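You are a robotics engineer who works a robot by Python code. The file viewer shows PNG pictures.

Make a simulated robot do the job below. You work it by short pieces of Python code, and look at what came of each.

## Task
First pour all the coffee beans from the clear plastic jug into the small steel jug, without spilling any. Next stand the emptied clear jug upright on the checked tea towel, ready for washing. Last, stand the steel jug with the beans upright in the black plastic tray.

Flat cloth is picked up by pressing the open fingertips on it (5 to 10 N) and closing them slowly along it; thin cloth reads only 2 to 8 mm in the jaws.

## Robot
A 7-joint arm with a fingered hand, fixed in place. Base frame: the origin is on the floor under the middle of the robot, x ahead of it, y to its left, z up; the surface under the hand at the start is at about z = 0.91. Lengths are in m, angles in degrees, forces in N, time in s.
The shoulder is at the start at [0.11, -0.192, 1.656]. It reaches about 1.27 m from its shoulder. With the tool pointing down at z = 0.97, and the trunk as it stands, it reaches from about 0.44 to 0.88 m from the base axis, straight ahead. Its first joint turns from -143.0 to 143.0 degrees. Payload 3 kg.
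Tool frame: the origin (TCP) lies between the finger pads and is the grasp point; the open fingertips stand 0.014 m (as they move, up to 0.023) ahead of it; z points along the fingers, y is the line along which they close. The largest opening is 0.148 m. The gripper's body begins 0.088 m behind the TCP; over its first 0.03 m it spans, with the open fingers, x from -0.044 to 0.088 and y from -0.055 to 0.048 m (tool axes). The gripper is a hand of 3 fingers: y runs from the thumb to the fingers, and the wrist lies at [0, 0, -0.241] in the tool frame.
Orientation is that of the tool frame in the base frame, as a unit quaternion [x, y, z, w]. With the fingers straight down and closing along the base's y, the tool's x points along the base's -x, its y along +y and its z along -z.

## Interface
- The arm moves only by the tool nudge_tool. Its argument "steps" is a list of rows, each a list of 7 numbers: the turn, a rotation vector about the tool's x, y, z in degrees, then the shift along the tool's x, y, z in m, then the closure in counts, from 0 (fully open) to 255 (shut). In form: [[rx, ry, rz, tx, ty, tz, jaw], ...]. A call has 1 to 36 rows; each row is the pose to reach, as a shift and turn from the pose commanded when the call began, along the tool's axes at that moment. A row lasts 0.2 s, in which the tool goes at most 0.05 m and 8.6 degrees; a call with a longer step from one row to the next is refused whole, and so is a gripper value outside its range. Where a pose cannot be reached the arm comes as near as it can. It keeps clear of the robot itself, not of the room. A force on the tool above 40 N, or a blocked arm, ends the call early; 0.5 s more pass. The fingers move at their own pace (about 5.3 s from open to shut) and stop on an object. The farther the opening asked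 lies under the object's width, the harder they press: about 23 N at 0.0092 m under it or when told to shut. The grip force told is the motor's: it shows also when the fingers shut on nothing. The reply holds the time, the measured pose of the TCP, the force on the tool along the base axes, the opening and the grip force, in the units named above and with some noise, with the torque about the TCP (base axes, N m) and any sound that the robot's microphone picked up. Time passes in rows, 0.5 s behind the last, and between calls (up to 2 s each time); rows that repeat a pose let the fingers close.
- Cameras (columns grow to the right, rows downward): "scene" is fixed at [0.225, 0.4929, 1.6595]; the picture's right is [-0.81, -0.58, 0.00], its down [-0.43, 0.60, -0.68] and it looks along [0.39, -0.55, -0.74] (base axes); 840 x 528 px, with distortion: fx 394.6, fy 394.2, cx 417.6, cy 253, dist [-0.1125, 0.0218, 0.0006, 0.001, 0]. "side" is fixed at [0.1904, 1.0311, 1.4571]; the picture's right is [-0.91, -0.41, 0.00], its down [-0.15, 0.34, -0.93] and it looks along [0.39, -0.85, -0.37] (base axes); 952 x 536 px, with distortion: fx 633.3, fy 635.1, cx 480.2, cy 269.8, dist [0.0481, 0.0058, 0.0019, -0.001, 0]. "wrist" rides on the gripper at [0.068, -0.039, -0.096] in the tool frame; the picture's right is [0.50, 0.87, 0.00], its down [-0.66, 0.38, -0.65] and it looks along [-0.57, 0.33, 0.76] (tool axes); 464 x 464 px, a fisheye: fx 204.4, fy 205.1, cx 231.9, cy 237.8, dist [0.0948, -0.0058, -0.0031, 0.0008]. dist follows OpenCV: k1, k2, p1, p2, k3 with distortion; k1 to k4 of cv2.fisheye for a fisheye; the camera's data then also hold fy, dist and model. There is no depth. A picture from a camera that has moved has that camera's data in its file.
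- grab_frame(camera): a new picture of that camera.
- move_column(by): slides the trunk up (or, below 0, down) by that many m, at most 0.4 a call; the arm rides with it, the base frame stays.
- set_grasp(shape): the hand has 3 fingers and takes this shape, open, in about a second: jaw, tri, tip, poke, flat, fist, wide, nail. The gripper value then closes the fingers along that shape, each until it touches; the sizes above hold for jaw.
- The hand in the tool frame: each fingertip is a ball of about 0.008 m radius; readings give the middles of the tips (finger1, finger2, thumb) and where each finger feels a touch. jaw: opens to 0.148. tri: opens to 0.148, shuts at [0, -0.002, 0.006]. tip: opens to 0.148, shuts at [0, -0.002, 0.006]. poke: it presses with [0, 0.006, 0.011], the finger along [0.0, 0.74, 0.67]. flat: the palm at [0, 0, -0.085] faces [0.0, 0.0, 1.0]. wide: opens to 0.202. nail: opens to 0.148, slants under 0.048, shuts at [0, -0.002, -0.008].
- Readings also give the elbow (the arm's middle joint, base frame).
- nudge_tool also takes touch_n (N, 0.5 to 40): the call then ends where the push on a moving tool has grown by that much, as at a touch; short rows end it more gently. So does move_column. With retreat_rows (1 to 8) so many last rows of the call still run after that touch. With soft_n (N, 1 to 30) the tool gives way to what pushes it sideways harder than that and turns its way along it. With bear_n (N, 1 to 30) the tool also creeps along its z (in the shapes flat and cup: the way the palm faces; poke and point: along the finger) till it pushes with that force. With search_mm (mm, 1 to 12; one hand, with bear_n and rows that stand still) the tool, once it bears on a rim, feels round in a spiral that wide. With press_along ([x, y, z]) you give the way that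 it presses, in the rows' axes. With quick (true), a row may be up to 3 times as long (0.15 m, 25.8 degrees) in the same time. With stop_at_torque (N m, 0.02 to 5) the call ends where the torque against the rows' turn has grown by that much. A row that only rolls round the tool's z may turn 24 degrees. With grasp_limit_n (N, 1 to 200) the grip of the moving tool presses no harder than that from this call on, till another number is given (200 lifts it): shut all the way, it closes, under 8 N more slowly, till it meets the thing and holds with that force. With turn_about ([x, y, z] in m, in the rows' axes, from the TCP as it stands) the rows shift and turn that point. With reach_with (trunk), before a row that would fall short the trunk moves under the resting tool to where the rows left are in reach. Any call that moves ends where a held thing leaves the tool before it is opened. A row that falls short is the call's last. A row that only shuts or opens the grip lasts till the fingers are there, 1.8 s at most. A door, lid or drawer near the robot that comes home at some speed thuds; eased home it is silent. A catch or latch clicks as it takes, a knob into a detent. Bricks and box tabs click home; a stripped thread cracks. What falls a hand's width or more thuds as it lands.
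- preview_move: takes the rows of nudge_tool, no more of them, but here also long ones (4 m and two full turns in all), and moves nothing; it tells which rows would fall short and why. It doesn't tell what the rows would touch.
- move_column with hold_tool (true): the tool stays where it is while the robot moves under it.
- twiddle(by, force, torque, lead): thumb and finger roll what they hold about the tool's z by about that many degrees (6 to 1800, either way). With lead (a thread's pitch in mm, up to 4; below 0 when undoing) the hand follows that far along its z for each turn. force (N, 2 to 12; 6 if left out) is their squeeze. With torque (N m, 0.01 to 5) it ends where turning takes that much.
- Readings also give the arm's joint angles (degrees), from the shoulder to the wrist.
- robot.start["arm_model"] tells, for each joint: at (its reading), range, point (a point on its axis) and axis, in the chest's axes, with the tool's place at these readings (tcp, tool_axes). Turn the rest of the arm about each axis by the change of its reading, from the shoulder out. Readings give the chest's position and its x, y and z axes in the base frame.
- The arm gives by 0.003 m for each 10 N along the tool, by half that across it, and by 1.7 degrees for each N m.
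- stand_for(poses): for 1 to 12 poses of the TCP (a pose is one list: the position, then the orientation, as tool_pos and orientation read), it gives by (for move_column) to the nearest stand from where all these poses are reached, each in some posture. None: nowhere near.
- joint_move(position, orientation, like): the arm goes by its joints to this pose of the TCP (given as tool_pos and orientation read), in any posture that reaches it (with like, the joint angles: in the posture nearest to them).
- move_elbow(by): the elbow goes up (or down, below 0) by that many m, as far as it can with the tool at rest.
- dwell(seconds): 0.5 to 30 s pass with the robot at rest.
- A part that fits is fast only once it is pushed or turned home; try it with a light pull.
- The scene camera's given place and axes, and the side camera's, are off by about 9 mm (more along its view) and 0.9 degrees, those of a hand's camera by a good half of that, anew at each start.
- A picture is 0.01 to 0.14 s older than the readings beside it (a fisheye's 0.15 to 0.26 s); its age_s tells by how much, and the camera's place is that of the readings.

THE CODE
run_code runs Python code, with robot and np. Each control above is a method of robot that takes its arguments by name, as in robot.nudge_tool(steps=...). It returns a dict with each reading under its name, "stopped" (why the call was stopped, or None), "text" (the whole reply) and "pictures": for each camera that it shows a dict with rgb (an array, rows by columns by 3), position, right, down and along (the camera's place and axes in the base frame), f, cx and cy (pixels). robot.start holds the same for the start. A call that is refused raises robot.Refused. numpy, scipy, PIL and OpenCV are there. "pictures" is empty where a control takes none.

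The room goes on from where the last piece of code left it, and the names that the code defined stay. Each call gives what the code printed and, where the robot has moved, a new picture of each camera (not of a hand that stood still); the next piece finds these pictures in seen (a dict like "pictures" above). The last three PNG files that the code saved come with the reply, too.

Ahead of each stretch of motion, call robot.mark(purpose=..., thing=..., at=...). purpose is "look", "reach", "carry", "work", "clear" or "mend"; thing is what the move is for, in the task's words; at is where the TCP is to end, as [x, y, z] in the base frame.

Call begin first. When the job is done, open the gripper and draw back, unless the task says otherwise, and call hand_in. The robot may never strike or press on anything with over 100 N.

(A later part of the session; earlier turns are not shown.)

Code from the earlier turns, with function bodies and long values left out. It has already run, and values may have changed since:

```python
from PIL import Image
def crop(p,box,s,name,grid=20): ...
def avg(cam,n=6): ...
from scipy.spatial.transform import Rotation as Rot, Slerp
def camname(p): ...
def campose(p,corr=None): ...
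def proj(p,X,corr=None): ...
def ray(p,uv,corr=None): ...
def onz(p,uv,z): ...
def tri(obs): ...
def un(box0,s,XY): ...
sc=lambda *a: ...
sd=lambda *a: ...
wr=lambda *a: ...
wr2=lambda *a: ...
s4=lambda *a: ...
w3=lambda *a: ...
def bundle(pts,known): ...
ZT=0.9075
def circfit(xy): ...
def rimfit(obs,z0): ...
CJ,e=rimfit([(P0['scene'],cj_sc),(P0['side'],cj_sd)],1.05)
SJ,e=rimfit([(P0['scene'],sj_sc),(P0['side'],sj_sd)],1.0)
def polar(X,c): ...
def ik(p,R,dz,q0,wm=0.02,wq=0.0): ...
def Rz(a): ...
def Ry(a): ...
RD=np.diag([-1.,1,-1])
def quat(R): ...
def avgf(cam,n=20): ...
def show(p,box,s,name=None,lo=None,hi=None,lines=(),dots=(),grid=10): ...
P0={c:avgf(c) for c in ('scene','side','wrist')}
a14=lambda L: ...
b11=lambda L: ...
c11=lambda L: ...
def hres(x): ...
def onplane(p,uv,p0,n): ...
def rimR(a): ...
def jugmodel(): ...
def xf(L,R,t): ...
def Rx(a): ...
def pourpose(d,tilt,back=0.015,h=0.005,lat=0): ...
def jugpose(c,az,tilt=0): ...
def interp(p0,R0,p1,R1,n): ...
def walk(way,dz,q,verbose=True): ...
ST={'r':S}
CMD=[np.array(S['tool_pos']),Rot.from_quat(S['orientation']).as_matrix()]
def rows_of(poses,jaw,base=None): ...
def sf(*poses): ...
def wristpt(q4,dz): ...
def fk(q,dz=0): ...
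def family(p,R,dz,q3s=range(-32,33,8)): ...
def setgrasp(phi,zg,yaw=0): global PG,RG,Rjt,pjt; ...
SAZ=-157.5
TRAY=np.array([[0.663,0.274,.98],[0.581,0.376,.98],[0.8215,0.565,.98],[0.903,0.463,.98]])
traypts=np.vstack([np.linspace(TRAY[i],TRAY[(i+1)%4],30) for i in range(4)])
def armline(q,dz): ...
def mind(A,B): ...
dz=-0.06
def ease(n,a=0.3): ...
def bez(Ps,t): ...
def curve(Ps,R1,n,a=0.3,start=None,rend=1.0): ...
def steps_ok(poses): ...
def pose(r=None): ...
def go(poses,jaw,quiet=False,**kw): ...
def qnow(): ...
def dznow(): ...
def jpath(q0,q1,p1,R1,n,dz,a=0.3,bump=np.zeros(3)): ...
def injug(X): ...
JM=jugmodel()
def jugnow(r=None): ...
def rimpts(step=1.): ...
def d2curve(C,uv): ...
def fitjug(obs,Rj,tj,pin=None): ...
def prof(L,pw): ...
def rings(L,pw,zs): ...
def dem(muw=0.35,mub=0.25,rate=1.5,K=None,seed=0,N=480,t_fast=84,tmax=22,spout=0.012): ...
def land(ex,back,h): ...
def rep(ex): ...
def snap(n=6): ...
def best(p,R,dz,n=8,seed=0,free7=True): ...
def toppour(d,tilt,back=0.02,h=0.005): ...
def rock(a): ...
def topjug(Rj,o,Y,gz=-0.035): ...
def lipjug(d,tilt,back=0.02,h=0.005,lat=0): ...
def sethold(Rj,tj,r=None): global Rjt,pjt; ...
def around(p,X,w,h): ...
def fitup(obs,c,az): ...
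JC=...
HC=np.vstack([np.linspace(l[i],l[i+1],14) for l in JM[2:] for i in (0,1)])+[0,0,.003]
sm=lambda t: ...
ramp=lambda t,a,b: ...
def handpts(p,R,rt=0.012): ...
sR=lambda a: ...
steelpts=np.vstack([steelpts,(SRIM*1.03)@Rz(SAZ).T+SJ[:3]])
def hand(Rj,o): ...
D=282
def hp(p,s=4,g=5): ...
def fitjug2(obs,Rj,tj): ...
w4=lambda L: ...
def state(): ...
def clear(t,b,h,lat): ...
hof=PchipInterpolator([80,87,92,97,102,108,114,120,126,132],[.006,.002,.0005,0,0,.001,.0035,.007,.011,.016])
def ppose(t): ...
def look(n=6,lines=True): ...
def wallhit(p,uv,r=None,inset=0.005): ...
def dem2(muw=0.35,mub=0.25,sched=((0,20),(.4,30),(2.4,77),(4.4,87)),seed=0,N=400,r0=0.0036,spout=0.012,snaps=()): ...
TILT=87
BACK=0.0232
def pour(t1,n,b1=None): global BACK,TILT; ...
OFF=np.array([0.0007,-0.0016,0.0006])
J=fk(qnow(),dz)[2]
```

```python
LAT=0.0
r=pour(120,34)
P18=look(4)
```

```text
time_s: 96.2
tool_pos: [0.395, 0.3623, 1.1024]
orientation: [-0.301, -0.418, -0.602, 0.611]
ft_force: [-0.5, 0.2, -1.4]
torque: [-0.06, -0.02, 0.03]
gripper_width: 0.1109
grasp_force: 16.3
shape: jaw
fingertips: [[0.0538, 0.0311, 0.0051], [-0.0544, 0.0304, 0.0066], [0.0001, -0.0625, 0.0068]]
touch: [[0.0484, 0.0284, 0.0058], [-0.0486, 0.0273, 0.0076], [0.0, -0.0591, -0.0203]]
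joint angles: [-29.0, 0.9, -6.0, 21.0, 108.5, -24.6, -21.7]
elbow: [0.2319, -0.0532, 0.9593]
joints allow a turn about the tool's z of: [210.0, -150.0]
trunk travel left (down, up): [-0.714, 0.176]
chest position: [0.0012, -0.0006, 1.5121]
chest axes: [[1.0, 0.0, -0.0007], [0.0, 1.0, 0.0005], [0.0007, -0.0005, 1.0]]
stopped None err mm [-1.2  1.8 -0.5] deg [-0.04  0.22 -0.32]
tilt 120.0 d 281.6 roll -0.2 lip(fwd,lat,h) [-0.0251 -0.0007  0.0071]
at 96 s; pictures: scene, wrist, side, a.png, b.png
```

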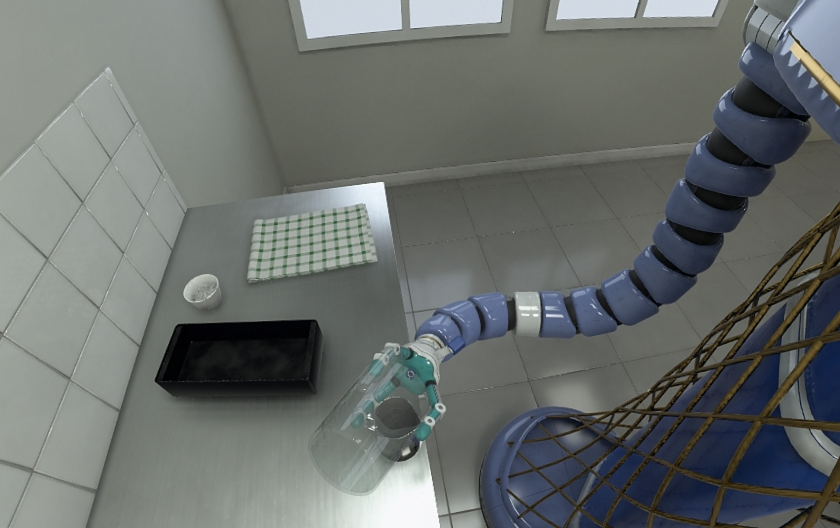

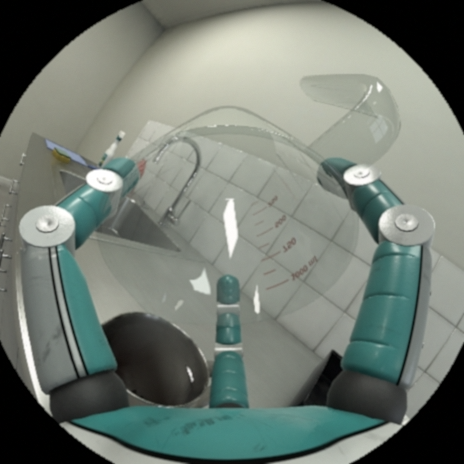

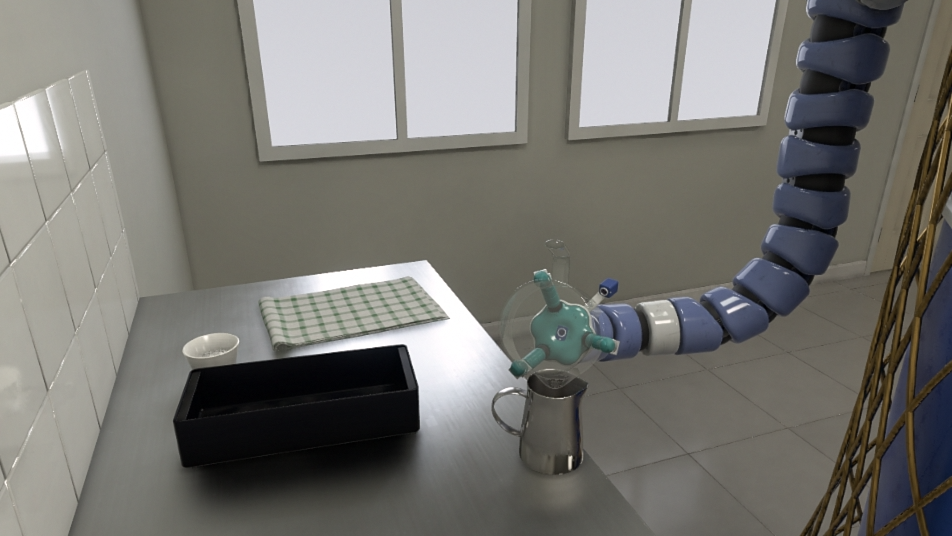

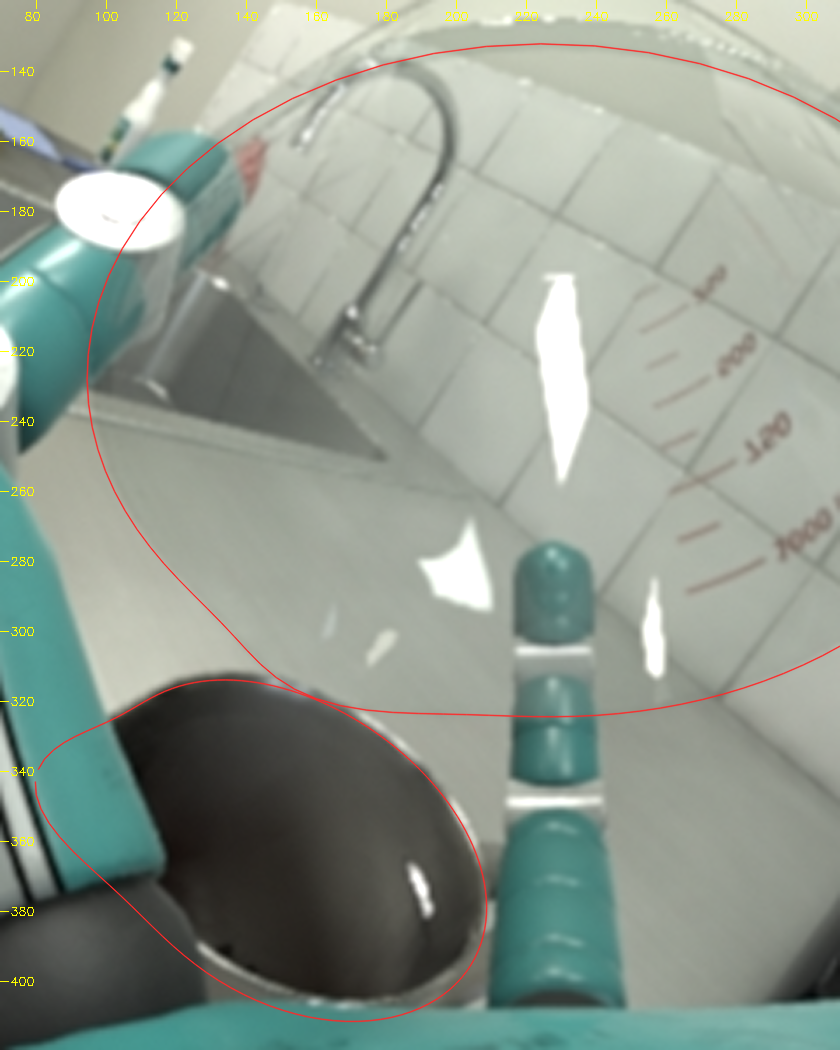

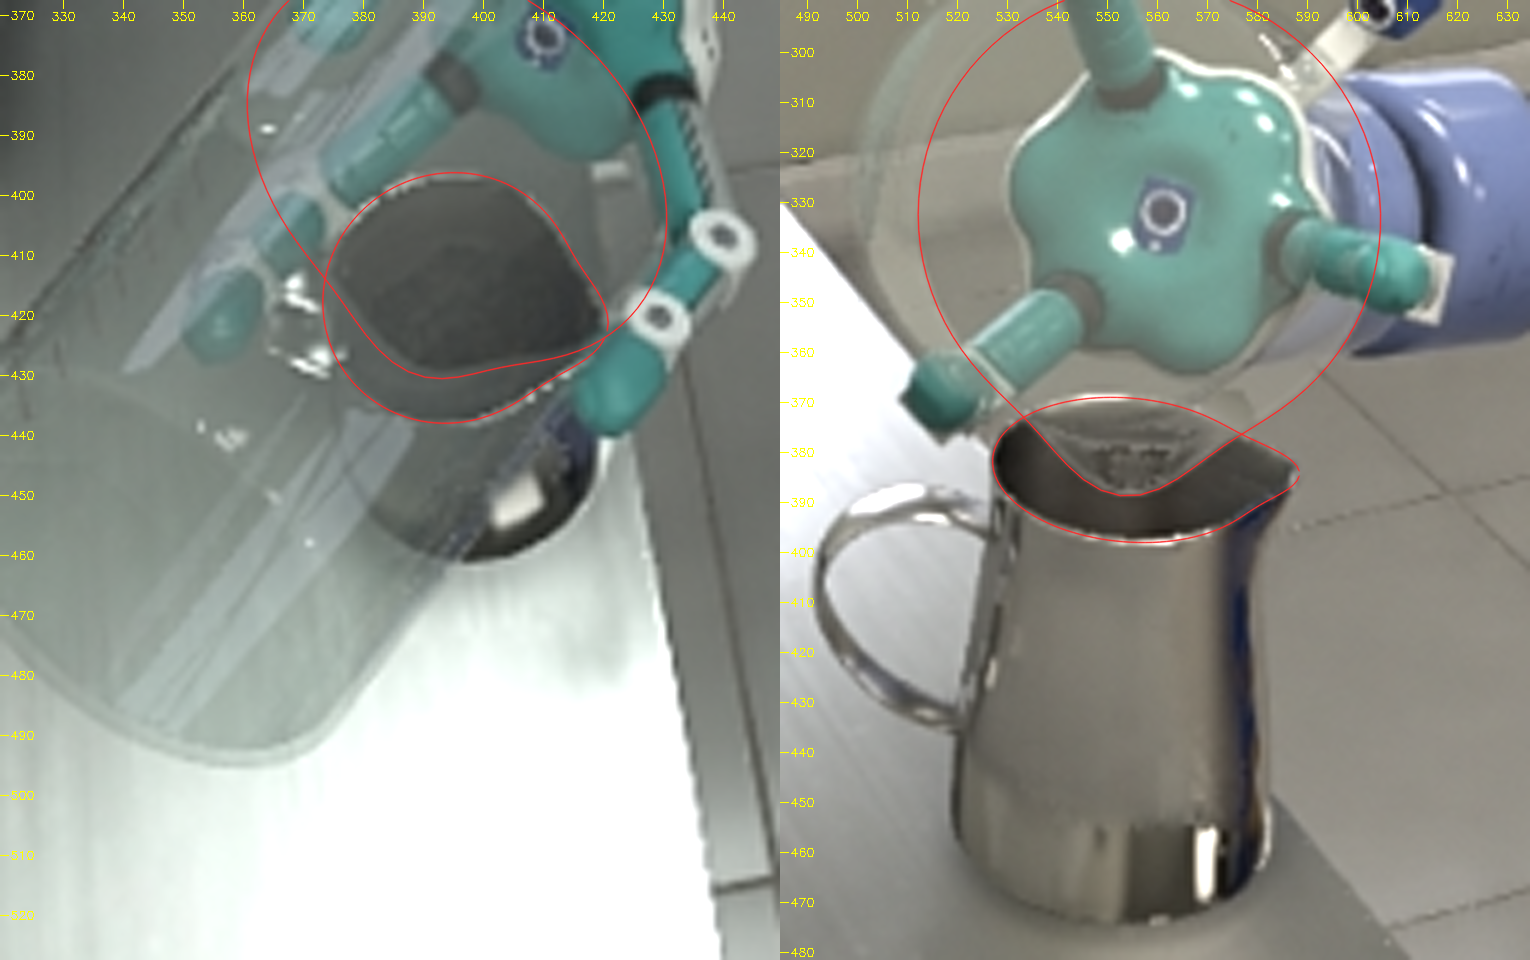

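```python
TOW=np.array([0.882,0.062,CJ[2]+0.006])
Rj0,o0=lipjug(D,TILT,BACK,float(hof(TILT)),LAT)
n=36; e=ease(n,.3); tt=(np.arange(n)+1)/n
ctrl=[o0,o0+[0,0,.09],o0+[0.10,-0.04,.13],TOW+[-0.05,0.02,.15],TOW+[0,0,.025]]
JP=[(Rz(D)@Ry(TILT*(1-ramp(u,0,.82))),bez(ctrl,t)) for u,t in zip(tt,e)]
path=[(hand(*j)[0]+OFF*(1-t),hand(*j)[1]) for j,t in zip(JP,e)]
print(steps_ok(path),robot.preview_move(steps=rows_of(path,85))['text'])
print(robot.preview_move(steps=rows_of(path[1::2]+[hand(Rz(D),TOW-[0,0,.008])],85))['text'])
def tabledist(L): 
    u=np.maximum(0,(0.672-L[:,0]-L[:,1])/1.414); return np.hypot(u,np.maximum(0,L[:,2]-ZT)).min()
q=qnow()
for Rj_,o_ in JP[1::2]:
    p_,R_=hand(Rj_,o_); jw=np.vstack([JC,HC])@Rj_.T+o_; q,e_=ik(p_,R_,dz,q,wm=0.01,wq=0.01); L=armline(q,dz)
    print(o_.round(3),q.round(0),round(e_,3),'low',(jw[:,2].min()-ZT).round(3),'jug-steel/tray',mind(jw,steelpts).round(3),mind(jw,traypts).round(3),'hand-steel',(mind(handpts(p_,R_,.062),steelpts)-.0095).round(3),'arm-table',tabledist(L).round(3))
```

```text
(np.float64(0.0326), np.float64(4.97)) would fall short: row 23, 24, 25, 26, 27, 28, 29, 30, 31, 32, 33 (row 23: joint 3, 6 at its end (1 is at the shoulder); short by 0.029 m and 5.0 degrees; another posture of the arm reaches the last pose; with reach_with the robot looks for a place from which the rows are in reach)
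fingertips at the last pose, as now bent (base frame): [[0.894, 0.124, 1.05], [0.934, 0.024, 1.053], [0.827, 0.039, 1.049]]
would fall short: row 12, 13, 14, 15, 16, 17 (row 12: joint 3, 6 at its end (1 is at the shoulder); short by 0.062 m and 10.0 degrees; another posture of the arm reaches the last pose; with reach_with the robot looks for a place from which the rows are in reach)
fingertips at the last pose, as now bent (base frame): [[0.894, 0.124, 1.017], [0.934, 0.024, 1.02], [0.827, 0.039, 1.016]]
[0.397 0.335 1.092] [-29.   1.  -6.  22. 106. -24. -19.] 0.0 low 0.122 jug-steel/tray 0.016 0.163 hand-steel 0.008 arm-table 0.112
[0.398 0.335 1.102] [-31.   1.  -4.  24. 100. -23. -10.] 0.0 low 0.129 jug-steel/tray 0.026 0.167 hand-steel 0.018 arm-table 0.14
[0.402 0.333 1.117] [-32.   1.  -1.  26.  92. -22.   4.] 0.0 low 0.141 jug-steel/tray 0.038 0.172 hand-steel 0.035 arm-table 0.182
[0.412 0.328 1.135] [-33.   1.   3.  29.  84. -22.  21.] 0.0 low 0.157 jug-steel/tray 0.046 0.176 hand-steel 0.056 arm-table 0.224
[0.429 0.32  1.152] [-33.   3.   7.  30.  81. -24.  35.] 0.0 low 0.174 jug-steel/tray 0.062 0.176 hand-steel 0.077 arm-table 0.253
[0.455 0.306 1.167] [-32.   5.  12.  31.  82. -26.  46.] 0.0 low 0.171 jug-steel/tray 0.07 0.164 hand-steel 0.101 arm-table 0.278
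[0.488 0.288 1.178] [-32.   7.  17.  31.  86. -28.  52.] 0.0 low 0.162 jug-steel/tray 0.062 0.135 hand-steel 0.122 arm-table 0.299
[0.528 0.266 1.186] [-33.  10.  21.  29.  90. -31.  53.] 0.0 low 0.152 jug-steel/tray 0.066 0.099 hand-steel 0.139 arm-table 0.315
[0.574 0.24  1.19 ] [-36.  12.  24.  27.  91. -34.  51.] 0.0 low 0.143 jug-steel/tray 0.096 0.083 hand-steel 0.171 arm-table 0.327
[0.624 0.211 1.191] [-39.  14.  26.  25.  87. -38.  45.] 0.0 low 0.133 jug-steel/tray 0.145 0.07 hand-steel 0.216 arm-table 0.334
[0.676 0.18  1.187] [-54.  15.  36.  20.  84. -39.  32.] 0.031 low 0.124 jug-steel/tray 0.205 0.086 hand-steel 0.269 arm-table 0.333
[0.729 0.149 1.178] [-57.  16.  36.  18.  71. -39.  23.] 0.327 low 0.115 jug-steel/tray 0.273 0.089 hand-steel 0.325 arm-table 0.312
[0.779 0.12  1.165] [-73.  24.  36.   9.  26. -39.  -7.] 0.009 low 0.105 jug-steel/tray 0.328 0.127 hand-steel 0.38 arm-table 0.317
[0.822 0.095 1.146] [-65.  26.  30.   7.  11. -37. -11.] 0.0 low 0.09 jug-steel/tray 0.378 0.161 hand-steel 0.41 arm-table 0.299
[0.853 0.077 1.126] [-57.  27.  25.   5.   5. -35. -13.] 0.0 low 0.07 jug-steel/tray 0.413 0.189 hand-steel 0.431 arm-table 0.278
[0.871 0.067 1.106] [-52.  28.  22.   4.   3. -33. -13.] 0.0 low 0.051 jug-steel/tray 0.433 0.205 hand-steel 0.443 arm-table 0.258
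[0.88  0.063 1.092] [-48.  28.  20.   3.   2. -32. -13.] 0.0 low 0.037 jug-steel/tray 0.442 0.213 hand-steel 0.447 arm-table 0.244
[0.882 0.062 1.087] [-47.  29.  19.   2.   1. -31. -13.] 0.0 low 0.032 jug-steel/tray 0.444 0.215 hand-steel 0.448 arm-table 0.239
at 96 s; pictures: scene, wrist, side
```

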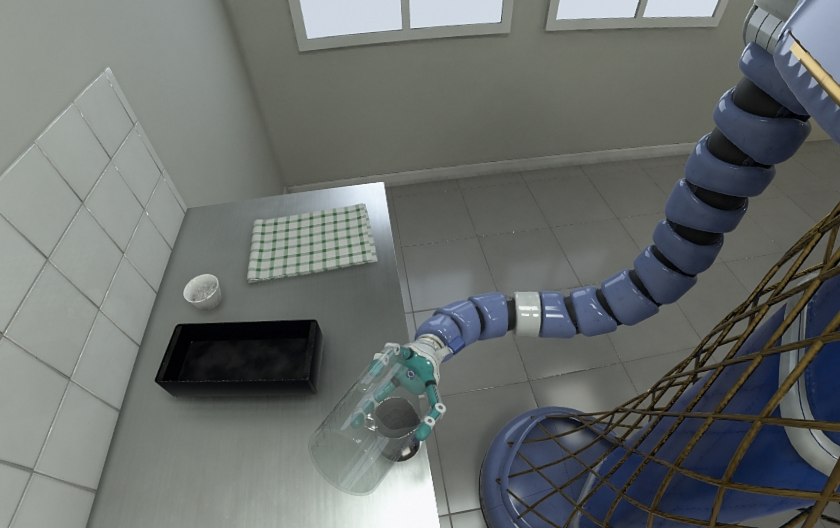

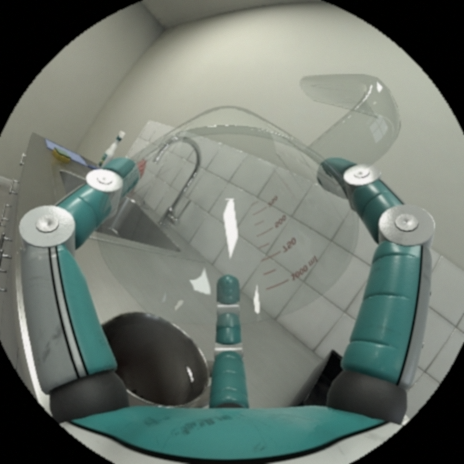

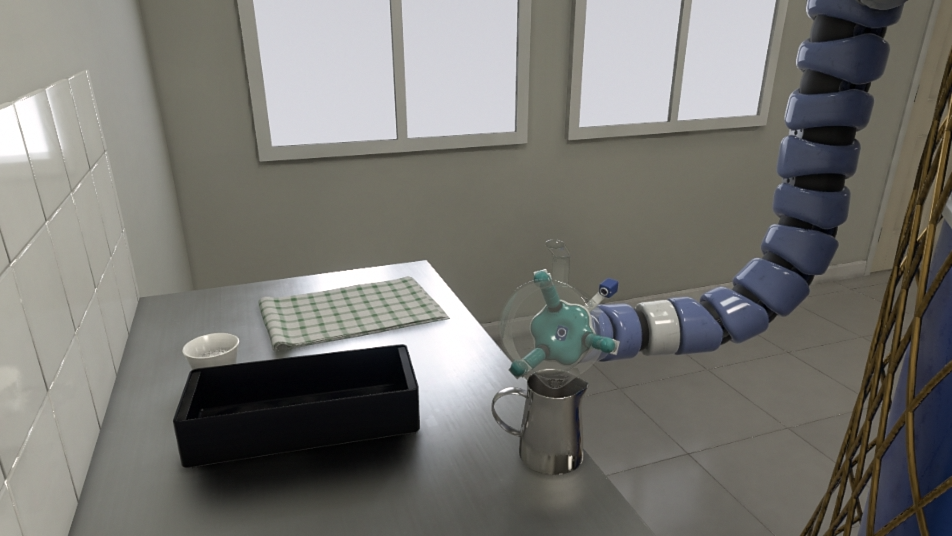

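```python
def mk(dend,uend):
    JP=[]
    for u,t in zip(tt,e):
        d=D+(dend-D)*ramp(u,.15,.75); JP.append((Rz(d)@Ry(TILT*(1-ramp(u,0,uend)))@Rz(D-d),bez(ctrl,t)))
    return JP,[(hand(*j)[0]+OFF*(1-t),hand(*j)[1]) for j,t in zip(JP,e)]
ctrl=[o0,o0+[0,0,.085],o0+[0.16,-0.05,.10],TOW+[-0.04,0.02,.11],TOW+[0,0,.02]]
ok=None
for dend,uend in ((250,.97),(230,.97),(210,.97),(200,1)):
    JP,path=mk(dend,uend); pv=robot.preview_move(steps=rows_of(path,85))['text'].split('\n')[0]; pv2=robot.preview_move(steps=rows_of(path[1::2]+[hand(Rz(D),TOW-[0,0,.008])],85))['text'].split('\n')[0]
    print(dend,steps_ok(path),pv[:100],pv2[:100])
    if ok is None and pv.startswith('every') and pv2.startswith('every') and dend<=230: ok=(dend,uend)
JP,path=mk(*ok); q=qnow()
for Rj_,o_ in JP[1::2]:
    p_,R_=hand(Rj_,o_); jw=np.vstack([JC,HC])@Rj_.T+o_; q,e_=ik(p_,R_,dz,q,wm=0.01,wq=0.01); L=armline(q,dz)
    print(o_.round(3),q.round(0),round(e_,3),'low',(jw[:,2].min()-ZT).round(3),'jug-steel/tray',mind(jw,steelpts).round(3),mind(jw,traypts).round(3),'hand-steel',(mind(handpts(p_,R_,.062),steelpts)-.0095).round(3),'arm-table',tabledist(L).round(3))
```

```text
250 (np.float64(0.0308), np.float64(4.9)) every row is in reach every row is in reach
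230 (np.float64(0.0308), np.float64(5.86)) every row is in reach every row is in reach
210 (np.float64(0.0308), np.float64(7.05)) every row is in reach every row is in reach
200 (np.float64(0.0309), np.float64(7.69)) every row is in reach every row is in reach
[0.397 0.335 1.092] [-29.   1.  -6.  21. 107. -24. -20.] 0.0 low 0.122 jug-steel/tray 0.015 0.163 hand-steel 0.008 arm-table 0.11
[0.399 0.335 1.101] [-30.   1.  -5.  23. 102. -24. -13.] 0.0 low 0.129 jug-steel/tray 0.024 0.166 hand-steel 0.017 arm-table 0.132
[0.405 0.333 1.115] [-31.   1.  -3.  25.  96. -23.  -2.] 0.0 low 0.14 jug-steel/tray 0.035 0.169 hand-steel 0.033 arm-table 0.165
[0.418 0.327 1.13 ] [-32.   1.  -0.  28.  87. -21.   9.] 0.0 low 0.153 jug-steel/tray 0.041 0.168 hand-steel 0.058 arm-table 0.205
[0.44  0.318 1.143] [-33.   1.   3.  30.  76. -21.  20.] 0.0 low 0.166 jug-steel/tray 0.056 0.163 hand-steel 0.089 arm-table 0.237
[0.471 0.304 1.154] [-32.   1.   7.  32.  67. -21.  31.] 0.0 low 0.178 jug-steel/tray 0.079 0.144 hand-steel 0.095 arm-table 0.256
[0.508 0.285 1.162] [-30.   3.  11.  33.  61. -23.  40.] 0.0 low 0.168 jug-steel/tray 0.093 0.111 hand-steel 0.099 arm-table 0.272
[0.552 0.262 1.166] [-29.   4.  16.  34.  60. -25.  46.] 0.0 low 0.155 jug-steel/tray 0.112 0.082 hand-steel 0.125 arm-table 0.285
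[0.599 0.236 1.168] [-29.   6.  20.  33.  62. -27.  47.] 0.0 low 0.14 jug-steel/tray 0.15 0.068 hand-steel 0.168 arm-table 0.294
[0.649 0.207 1.166] [-30.   9.  23.  32.  64. -29.  45.] 0.0 low 0.125 jug-steel/tray 0.202 0.053 hand-steel 0.222 arm-table 0.299
[0.699 0.177 1.161] [-32.  10.  25.  29.  64. -32.  40.] 0.0 low 0.11 jug-steel/tray 0.261 0.061 hand-steel 0.279 arm-table 0.3
[0.748 0.147 1.152] [-36.  12.  25.  26.  60. -34.  31.] 0.0 low 0.094 jug-steel/tray 0.313 0.097 hand-steel 0.327 arm-table 0.296
[0.793 0.118 1.141] [-40.  15.  25.  23.  53. -37.  20.] 0.0 low 0.078 jug-steel/tray 0.356 0.133 hand-steel 0.366 arm-table 0.289
[0.831 0.094 1.126] [-44.  17.  24.  18.  41. -38.   8.] 0.0 low 0.063 jug-steel/tray 0.393 0.162 hand-steel 0.402 arm-table 0.277
[0.858 0.076 1.11 ] [-46.  21.  22.  14.  26. -38.  -2.] 0.0 low 0.049 jug-steel/tray 0.42 0.187 hand-steel 0.427 arm-table 0.262
[0.873 0.067 1.096] [-46.  24.  20.   9.  13. -36.  -9.] 0.0 low 0.038 jug-steel/tray 0.435 0.205 hand-steel 0.44 arm-table 0.248
[0.88  0.063 1.086] [-44.  26.  18.   6.   6. -34. -11.] 0.0 low 0.03 jug-steel/tray 0.442 0.213 hand-steel 0.445 arm-table 0.238
[0.882 0.062 1.082] [-45.  27.  18.   5.   4. -33. -12.] 0.0 low 0.027 jug-steel/tray 0.444 0.214 hand-steel 0.446 arm-table 0.234
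at 96 s; pictures: scene, wrist, side
```

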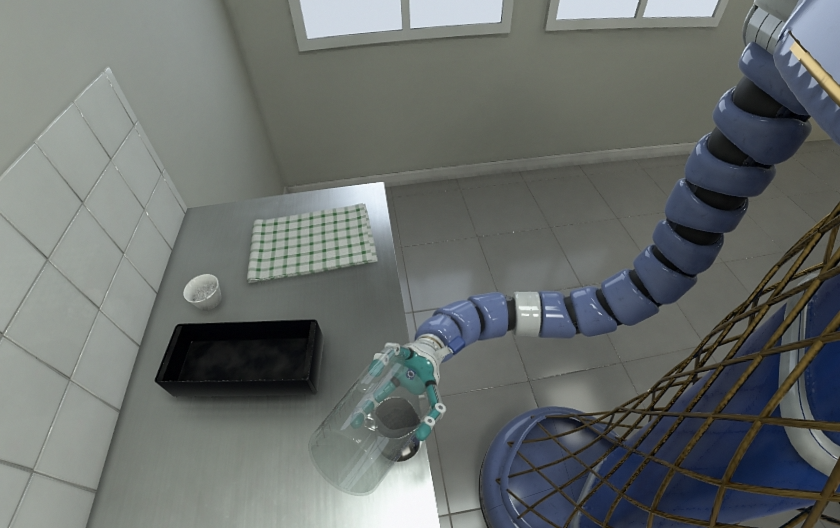

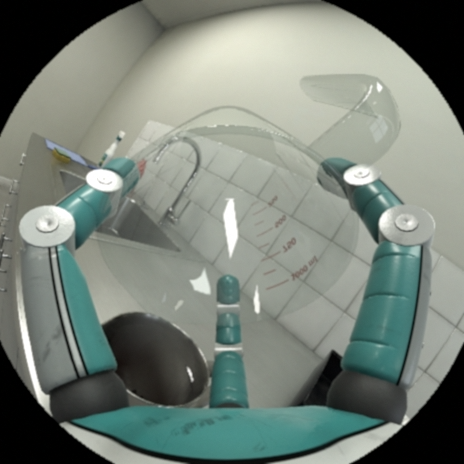

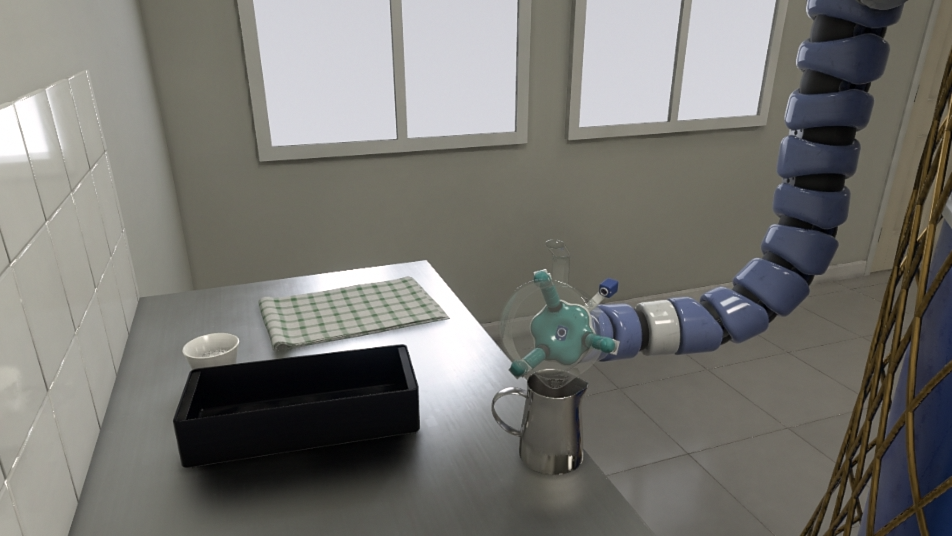

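```python
robot.mark(purpose='carry',thing='clear plastic jug',at=hand(Rz(D),TOW)[0].round(4).tolist())
r=go(path,85)
P19=snap(10); S19=ST['r']; L=xf(JM,*jugnow()); c=(L[0].mean(0)+L[1].mean(0))/2
B={'scene':around(P19['scene'],c,130,130),'side':around(P19['side'],c,150,150)}; print(B)
a=show(P19['scene'],B['scene'],6,None,0,220,lines=L); b=show(P19['side'],B['side'],5.2,None,0,220,lines=L); Image.fromarray(np.hstack([a,b])).save('b.png')
show(P19['wrist'],(60,60,420,360),3,'a.png',0,230,lines=L,grid=20)
a=show(P0['scene'],(280,270,540,528),3,None,0,230,grid=20); b=show(P19['scene'],(280,270,540,528),3,None,0,230,grid=20); Image.fromarray(np.hstack([a,b])).save('c.png')
```

```text
time_s: 104.0
tool_pos: [0.8849, 0.0625, 1.0527]
orientation: [0.559, 0.829, 0.0, 0.023]
ft_force: [-1.4, 0.2, -1.0]
torque: [-0.01, 0.01, -0.02]
gripper_width: 0.1109
grasp_force: 16.2
shape: jaw
fingertips: [[0.0538, 0.0311, 0.0051], [-0.052, 0.0289, 0.0068], [0.0001, -0.0625, 0.0068]]
touch: [[0.051, 0.0292, 0.0057], [-0.0498, 0.0271, 0.0067], [0.0009, -0.0584, -0.0198]]
joint angles: [-48.5, 27.6, 20.0, 3.4, 3.0, -32.0, -12.7]
elbow: [0.6092, 0.0325, 1.3753]
joints allow a turn about the tool's z of: [180.0, -180.0]
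trunk travel left (down, up): [-0.714, 0.176]
chest position: [0.0036, 0.001, 1.5111]
chest axes: [[1.0, -0.0001, -0.0023], [0.0001, 1.0, 0.0003], [0.0023, -0.0003, 1.0]]
stopped None err mm [-1.1  0.9  0.7] deg [ 0.09 -0.14  0.03]
{'scene': (248, 147, 378, 277), 'side': (287, 187, 437, 337)}
at 104 s; pictures: scene, wrist, side, b.png, a.png, c.png
```

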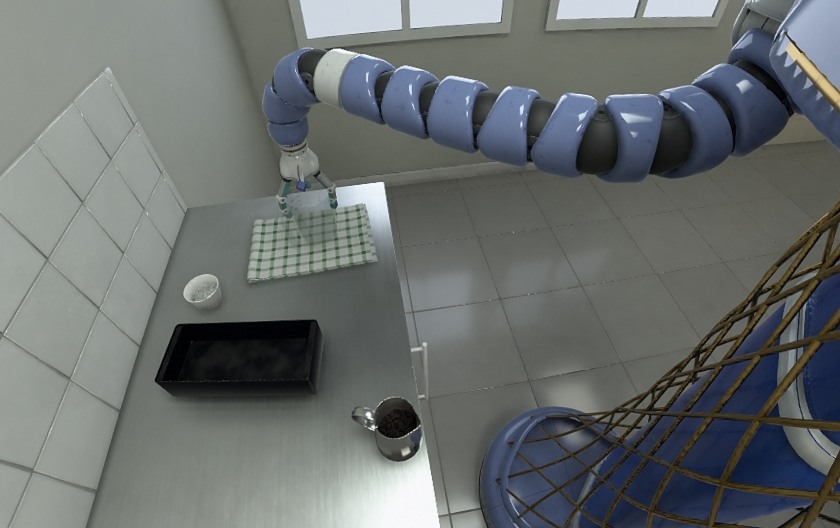

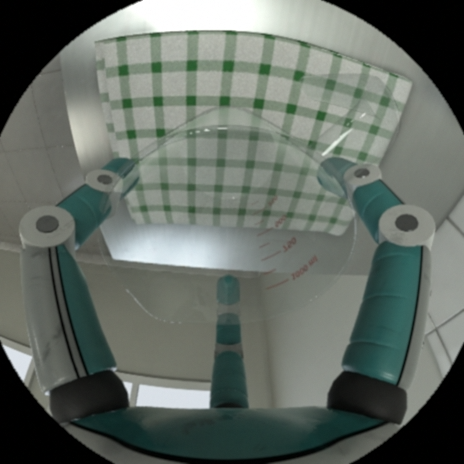

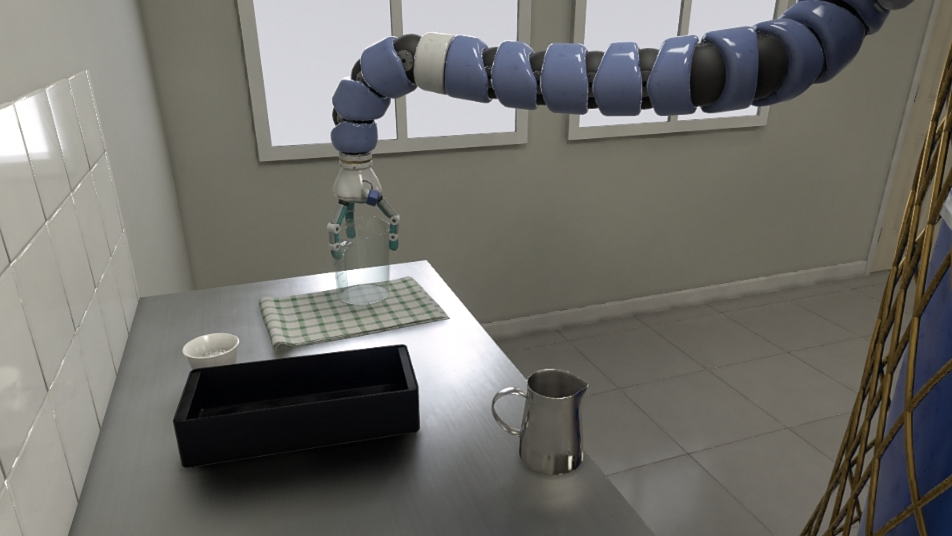

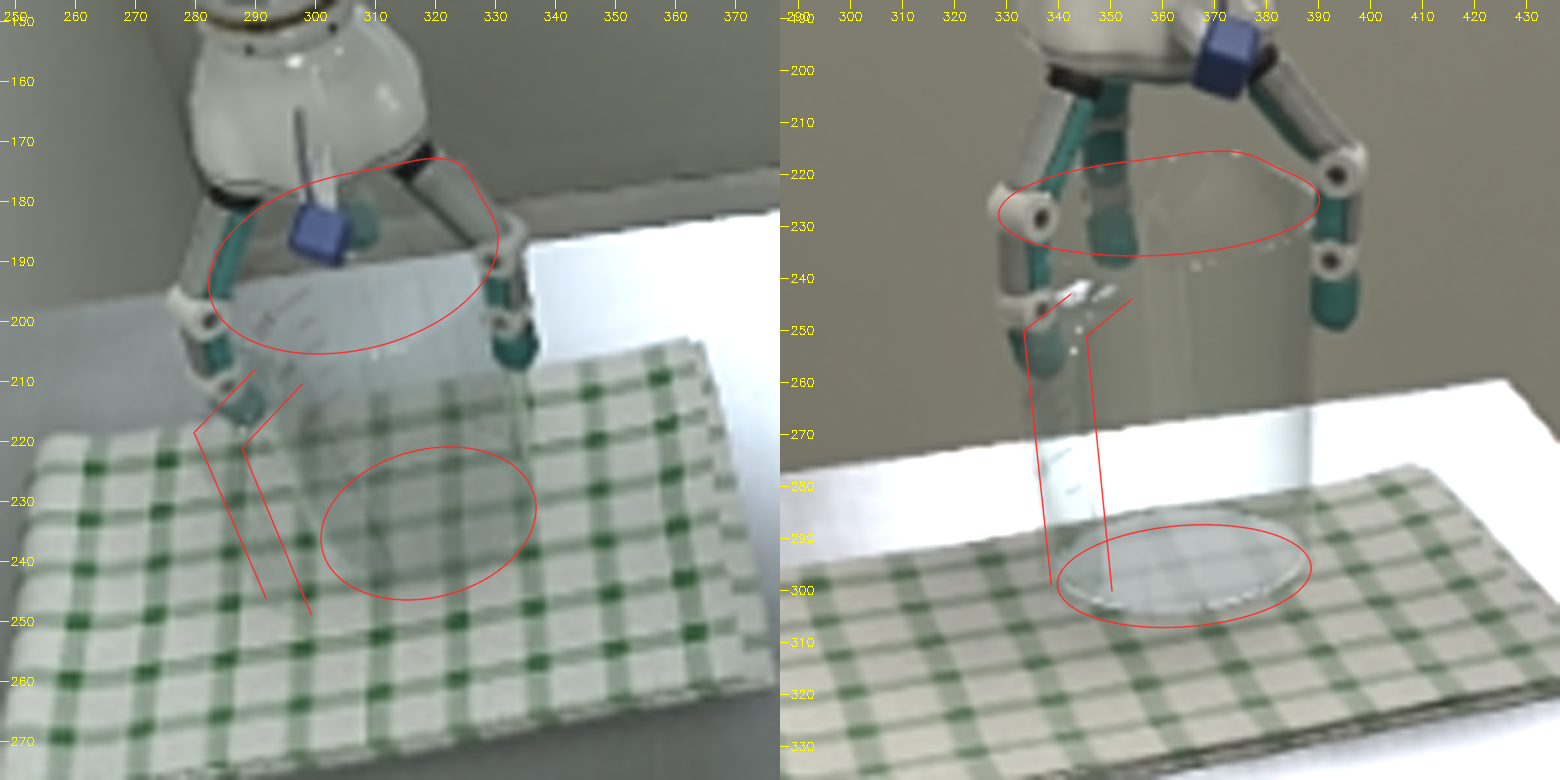

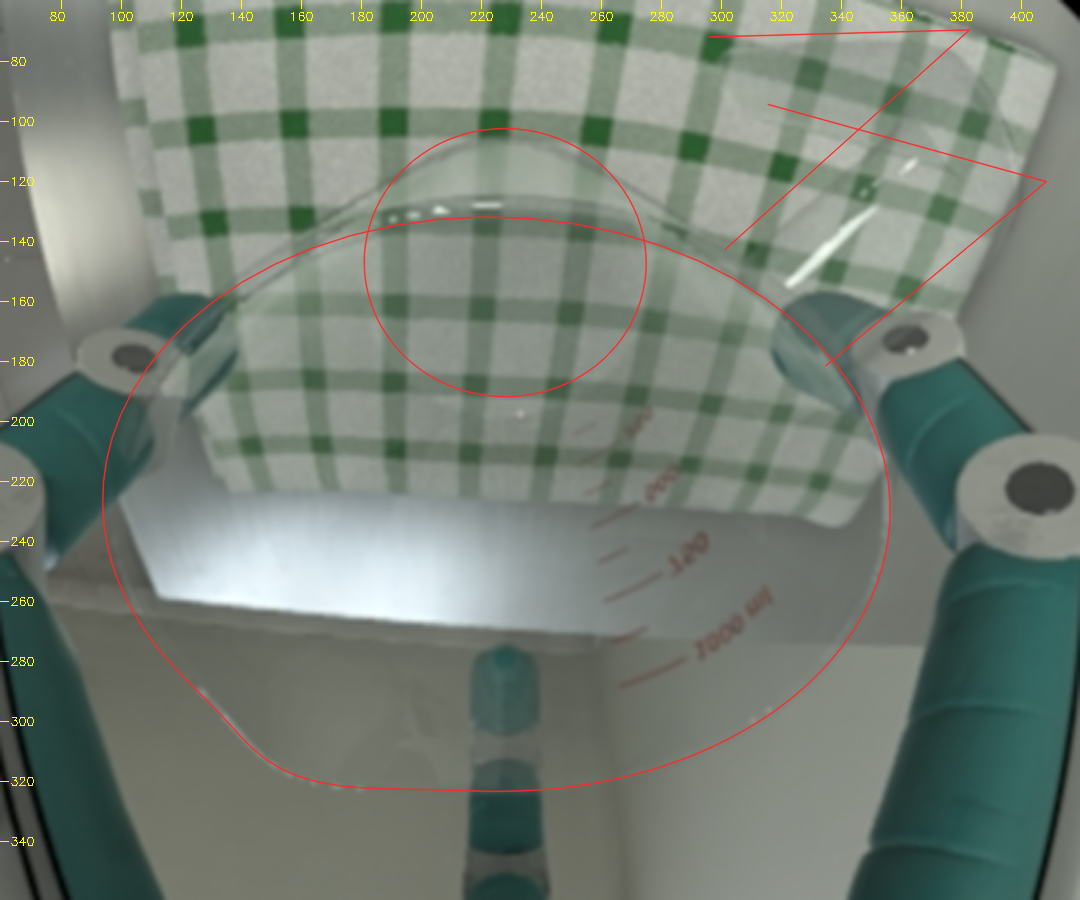

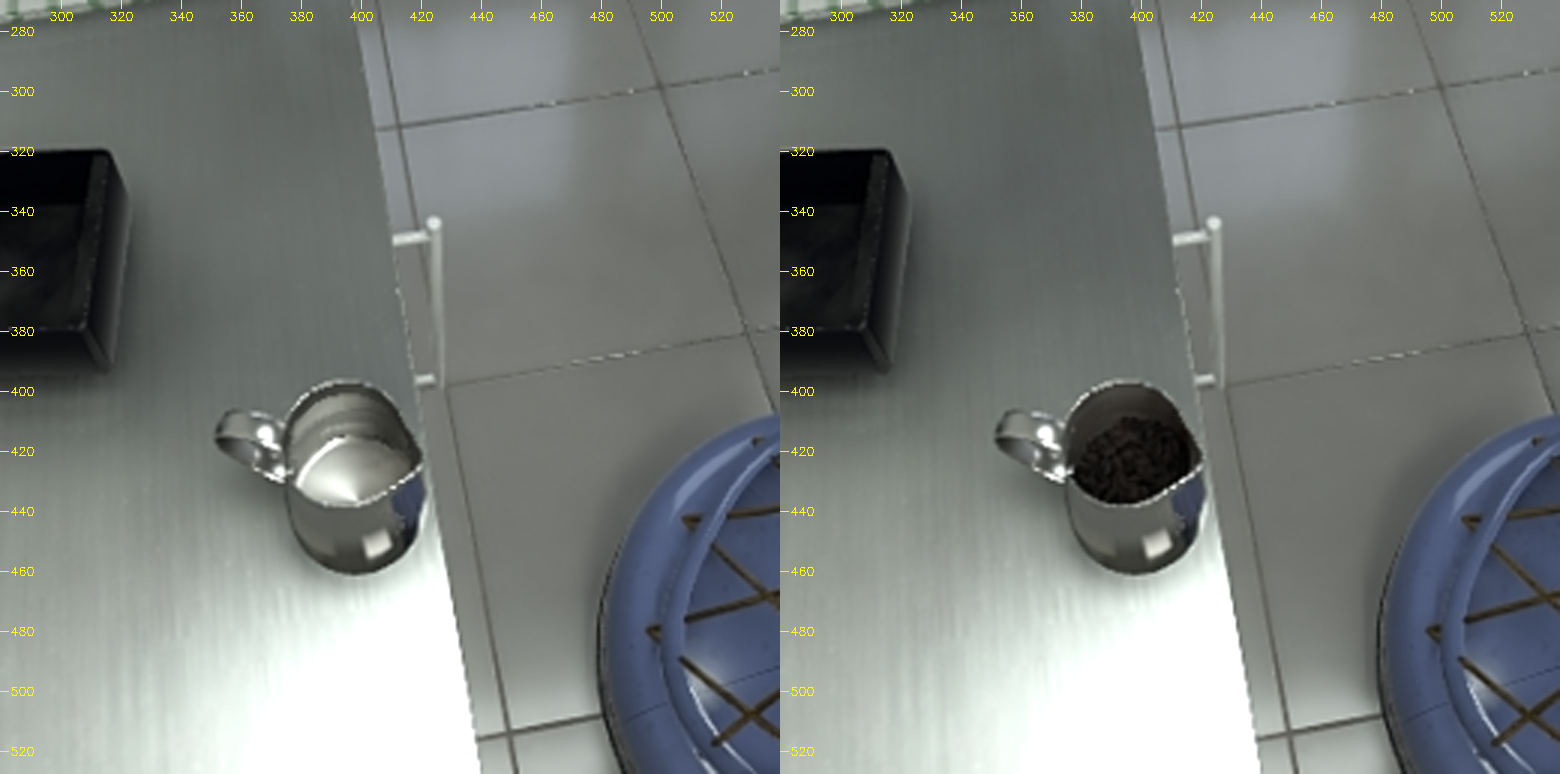

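```python
p1,R1=hand(Rz(D)@Ry(1.3),TOW-[0,0,.009])
path=curve([p1],R1,9,a=0.3,rend=0.6)
robot.mark(purpose='carry',thing='clear plastic jug',at=hand(Rz(D),TOW)[0].round(4).tolist())
r=go(path,85,touch_n=3.0)
print(jugnow()[1][2]-(CJ[2]-ZT))
P20=snap(8); L=xf(JM,*jugnow())
a=show(P20['scene'],B['scene'],6,None,0,220,lines=L); b=show(P20['side'],B['side'],5.2,None,0,220,lines=L); Image.fromarray(np.hstack([a,b])).save('b.png')
```

```text
time_s: 106.2
tool_pos: [0.8852, 0.0641, 1.0299]
orientation: [0.559, 0.829, 0.007, 0.014]
ft_force: [-0.2, 0.0, -0.7]
torque: [0.01, 0.0, 0.01]
gripper_width: 0.1108
grasp_force: 15.5
shape: jaw
fingertips: [[0.0538, 0.0311, 0.0051], [-0.052, 0.0289, 0.0068], [0.0001, -0.0625, 0.0068]]
touch: [[0.05, 0.0292, 0.0062], [-0.0487, 0.0282, 0.0073], [-0.0003, -0.0595, -0.0195]]
joint angles: [-47.1, 27.6, 19.2, 2.4, 3.8, -30.8, -12.8]
elbow: [0.6137, 0.0235, 1.3637]
joints allow a turn about the tool's z of: [180.0, -170.0]
trunk travel left (down, up): [-0.714, 0.176]
chest position: [0.0037, 0.001, 1.511]
chest axes: [[1.0, 0.0, -0.0023], [0.0, 1.0, 0.0003], [0.0023, -0.0003, 1.0]]
stopped in row 9: the force on the tool changed by as much as was asked; the commanded pose now lies on the row's line, as far along as the tool got
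stopped stopped in row 9: the force on the tool changed by as much as was asked; the commanded pose now lies on the row's line, as far along as the tool got err mm [-0.7  1.8  7. ] deg [ 0.06 -0.    0.05]
0.9114635002859213
at 106 s; pictures: scene, wrist, side, b.png
```

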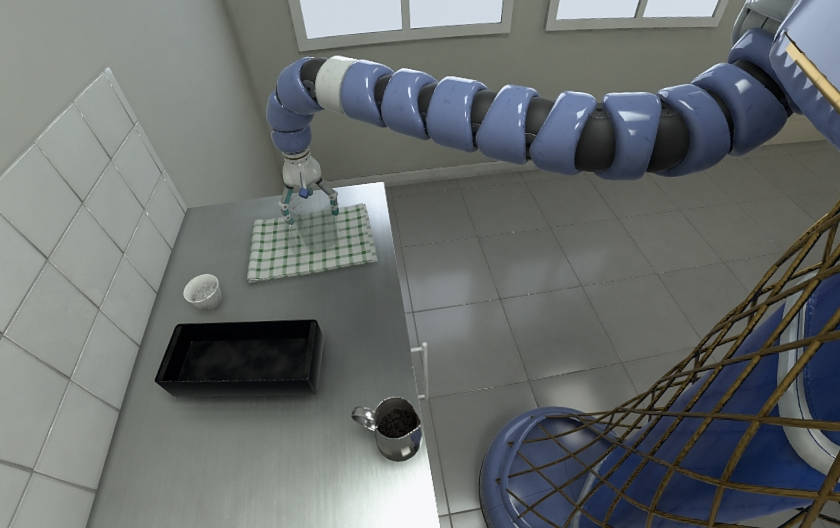

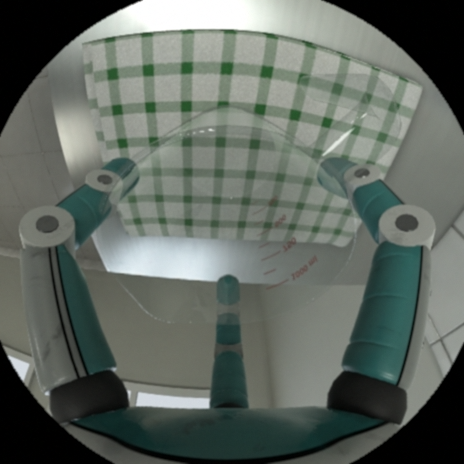

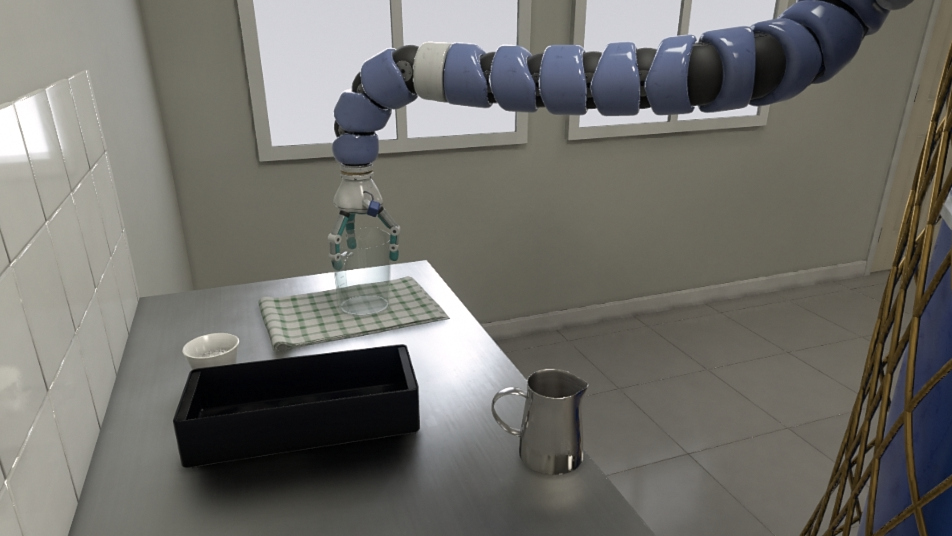

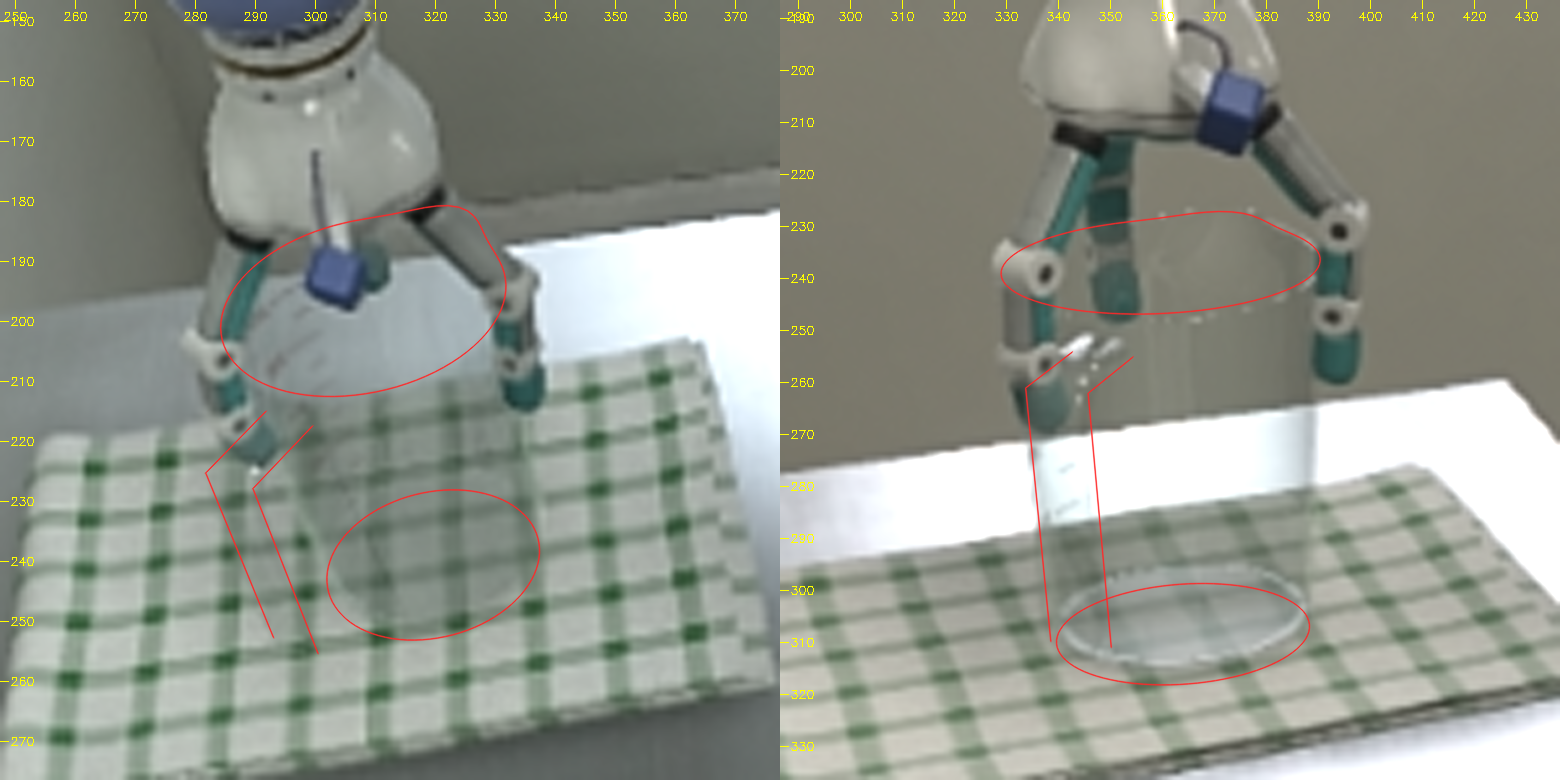

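```python
TAX=Rz(38.2)[:,0]; TNEAR=(TRAY[0]+TRAY[1])/2
def steelhand(c,az,psi=0,gz=-0.024):
    # az: steel spout azimuth; fingers at 30 deg from spout and handle
    return np.array(c)+[0,0,gz],Rz(az-SAZ)@Rz(232.5)@Ry(psi)@Rz(-232.5)@Rz(322.5)@RD
def reachpath(psi,n=33):
    p1,R1=steelhand(SJ[:3]+[0,0,.06],SAZ,psi); p0,R0=CMD
    ctrl=[p0,p0+[0,0,.11],p0+[0,0,.13],p1+[0.10,-0.02,.075],p1+[0,0,.06],p1]
    sl=Slerp([0,1],Rot.from_matrix([R0,R1])); out=[]
    for i,t in enumerate(ease(n,.2)):
        u=(i+1)/n; lean=LEAN*np.sin(np.pi*np.clip((u-.25)/.72,0,1))**2
        out.append((bez(ctrl,t),Rz(220)@Ry(lean)@Rz(-220)@sl(min(1,ramp(u,.25,.92))).as_matrix()))
    return out
for psi in (0,6):
  for LEAN in (0,15):
    path=reachpath(psi); TP=np.array([*(TNEAR+TAX*0.095)[:2],SJ[2]+.003])
    W=[steelhand(SJ[:3],SAZ,psi),steelhand(SJ[:3]+[.02,0,.05],SAZ,psi),steelhand(SJ[:3]+[.12,0.01,.10],SAZ+8,psi),steelhand(TP+[0,0,.10],SAZ+15.7,psi),steelhand(TP-[0,0,.008],SAZ+15.7,psi),steelhand(TP+[0,0,.14],SAZ+15.7,psi)]
    print(psi,LEAN,steps_ok(path),robot.preview_move(steps=rows_of(path[::2]+W,0))['text'].split('\n')[0][:200])
print(TP)
```

```text
0 0 (np.float64(0.0357), np.float64(1.69)) would fall short: row 8, 9, 10, 11, 12, 13, 14, 15, 16, 17, 18, 19, 20, 21 (row 8: joint 3, 6 at its end (1 is at the shoulder); short by 0.054 m and 3.0 degrees; another posture of the arm reaches th
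0 15 (np.float64(0.0357), np.float64(2.62)) would fall short: row 7, 8, 9, 10, 11, 12, 13, 14, 15, 16, 17, 18, 19, 20, 21 (row 7: joint 3, 6 at its end (1 is at the shoulder); short by 0.017 m and 1.0 degrees; another posture of the arm reaches
6 0 (np.float64(0.0357), np.float64(1.7)) would fall short: row 8, 9, 10, 11, 12, 13, 14, 15, 16, 17, 18, 19, 20, 21 (row 8: joint 3, 6 at its end (1 is at the shoulder); short by 0.064 m and 4.0 degrees; another posture of the arm reaches th
6 15 (np.float64(0.0357), np.float64(2.79)) would fall short: row 7, 8, 9, 10, 11, 12, 13, 14, 15, 16, 17, 18, 19, 20, 21 (row 7: joint 3, 6 at its end (1 is at the shoulder); short by 0.021 m and 2.0 degrees; another posture of the arm reaches
[0.6967 0.3837 1.0236]
at 106 s; pictures: scene, wrist, side
```

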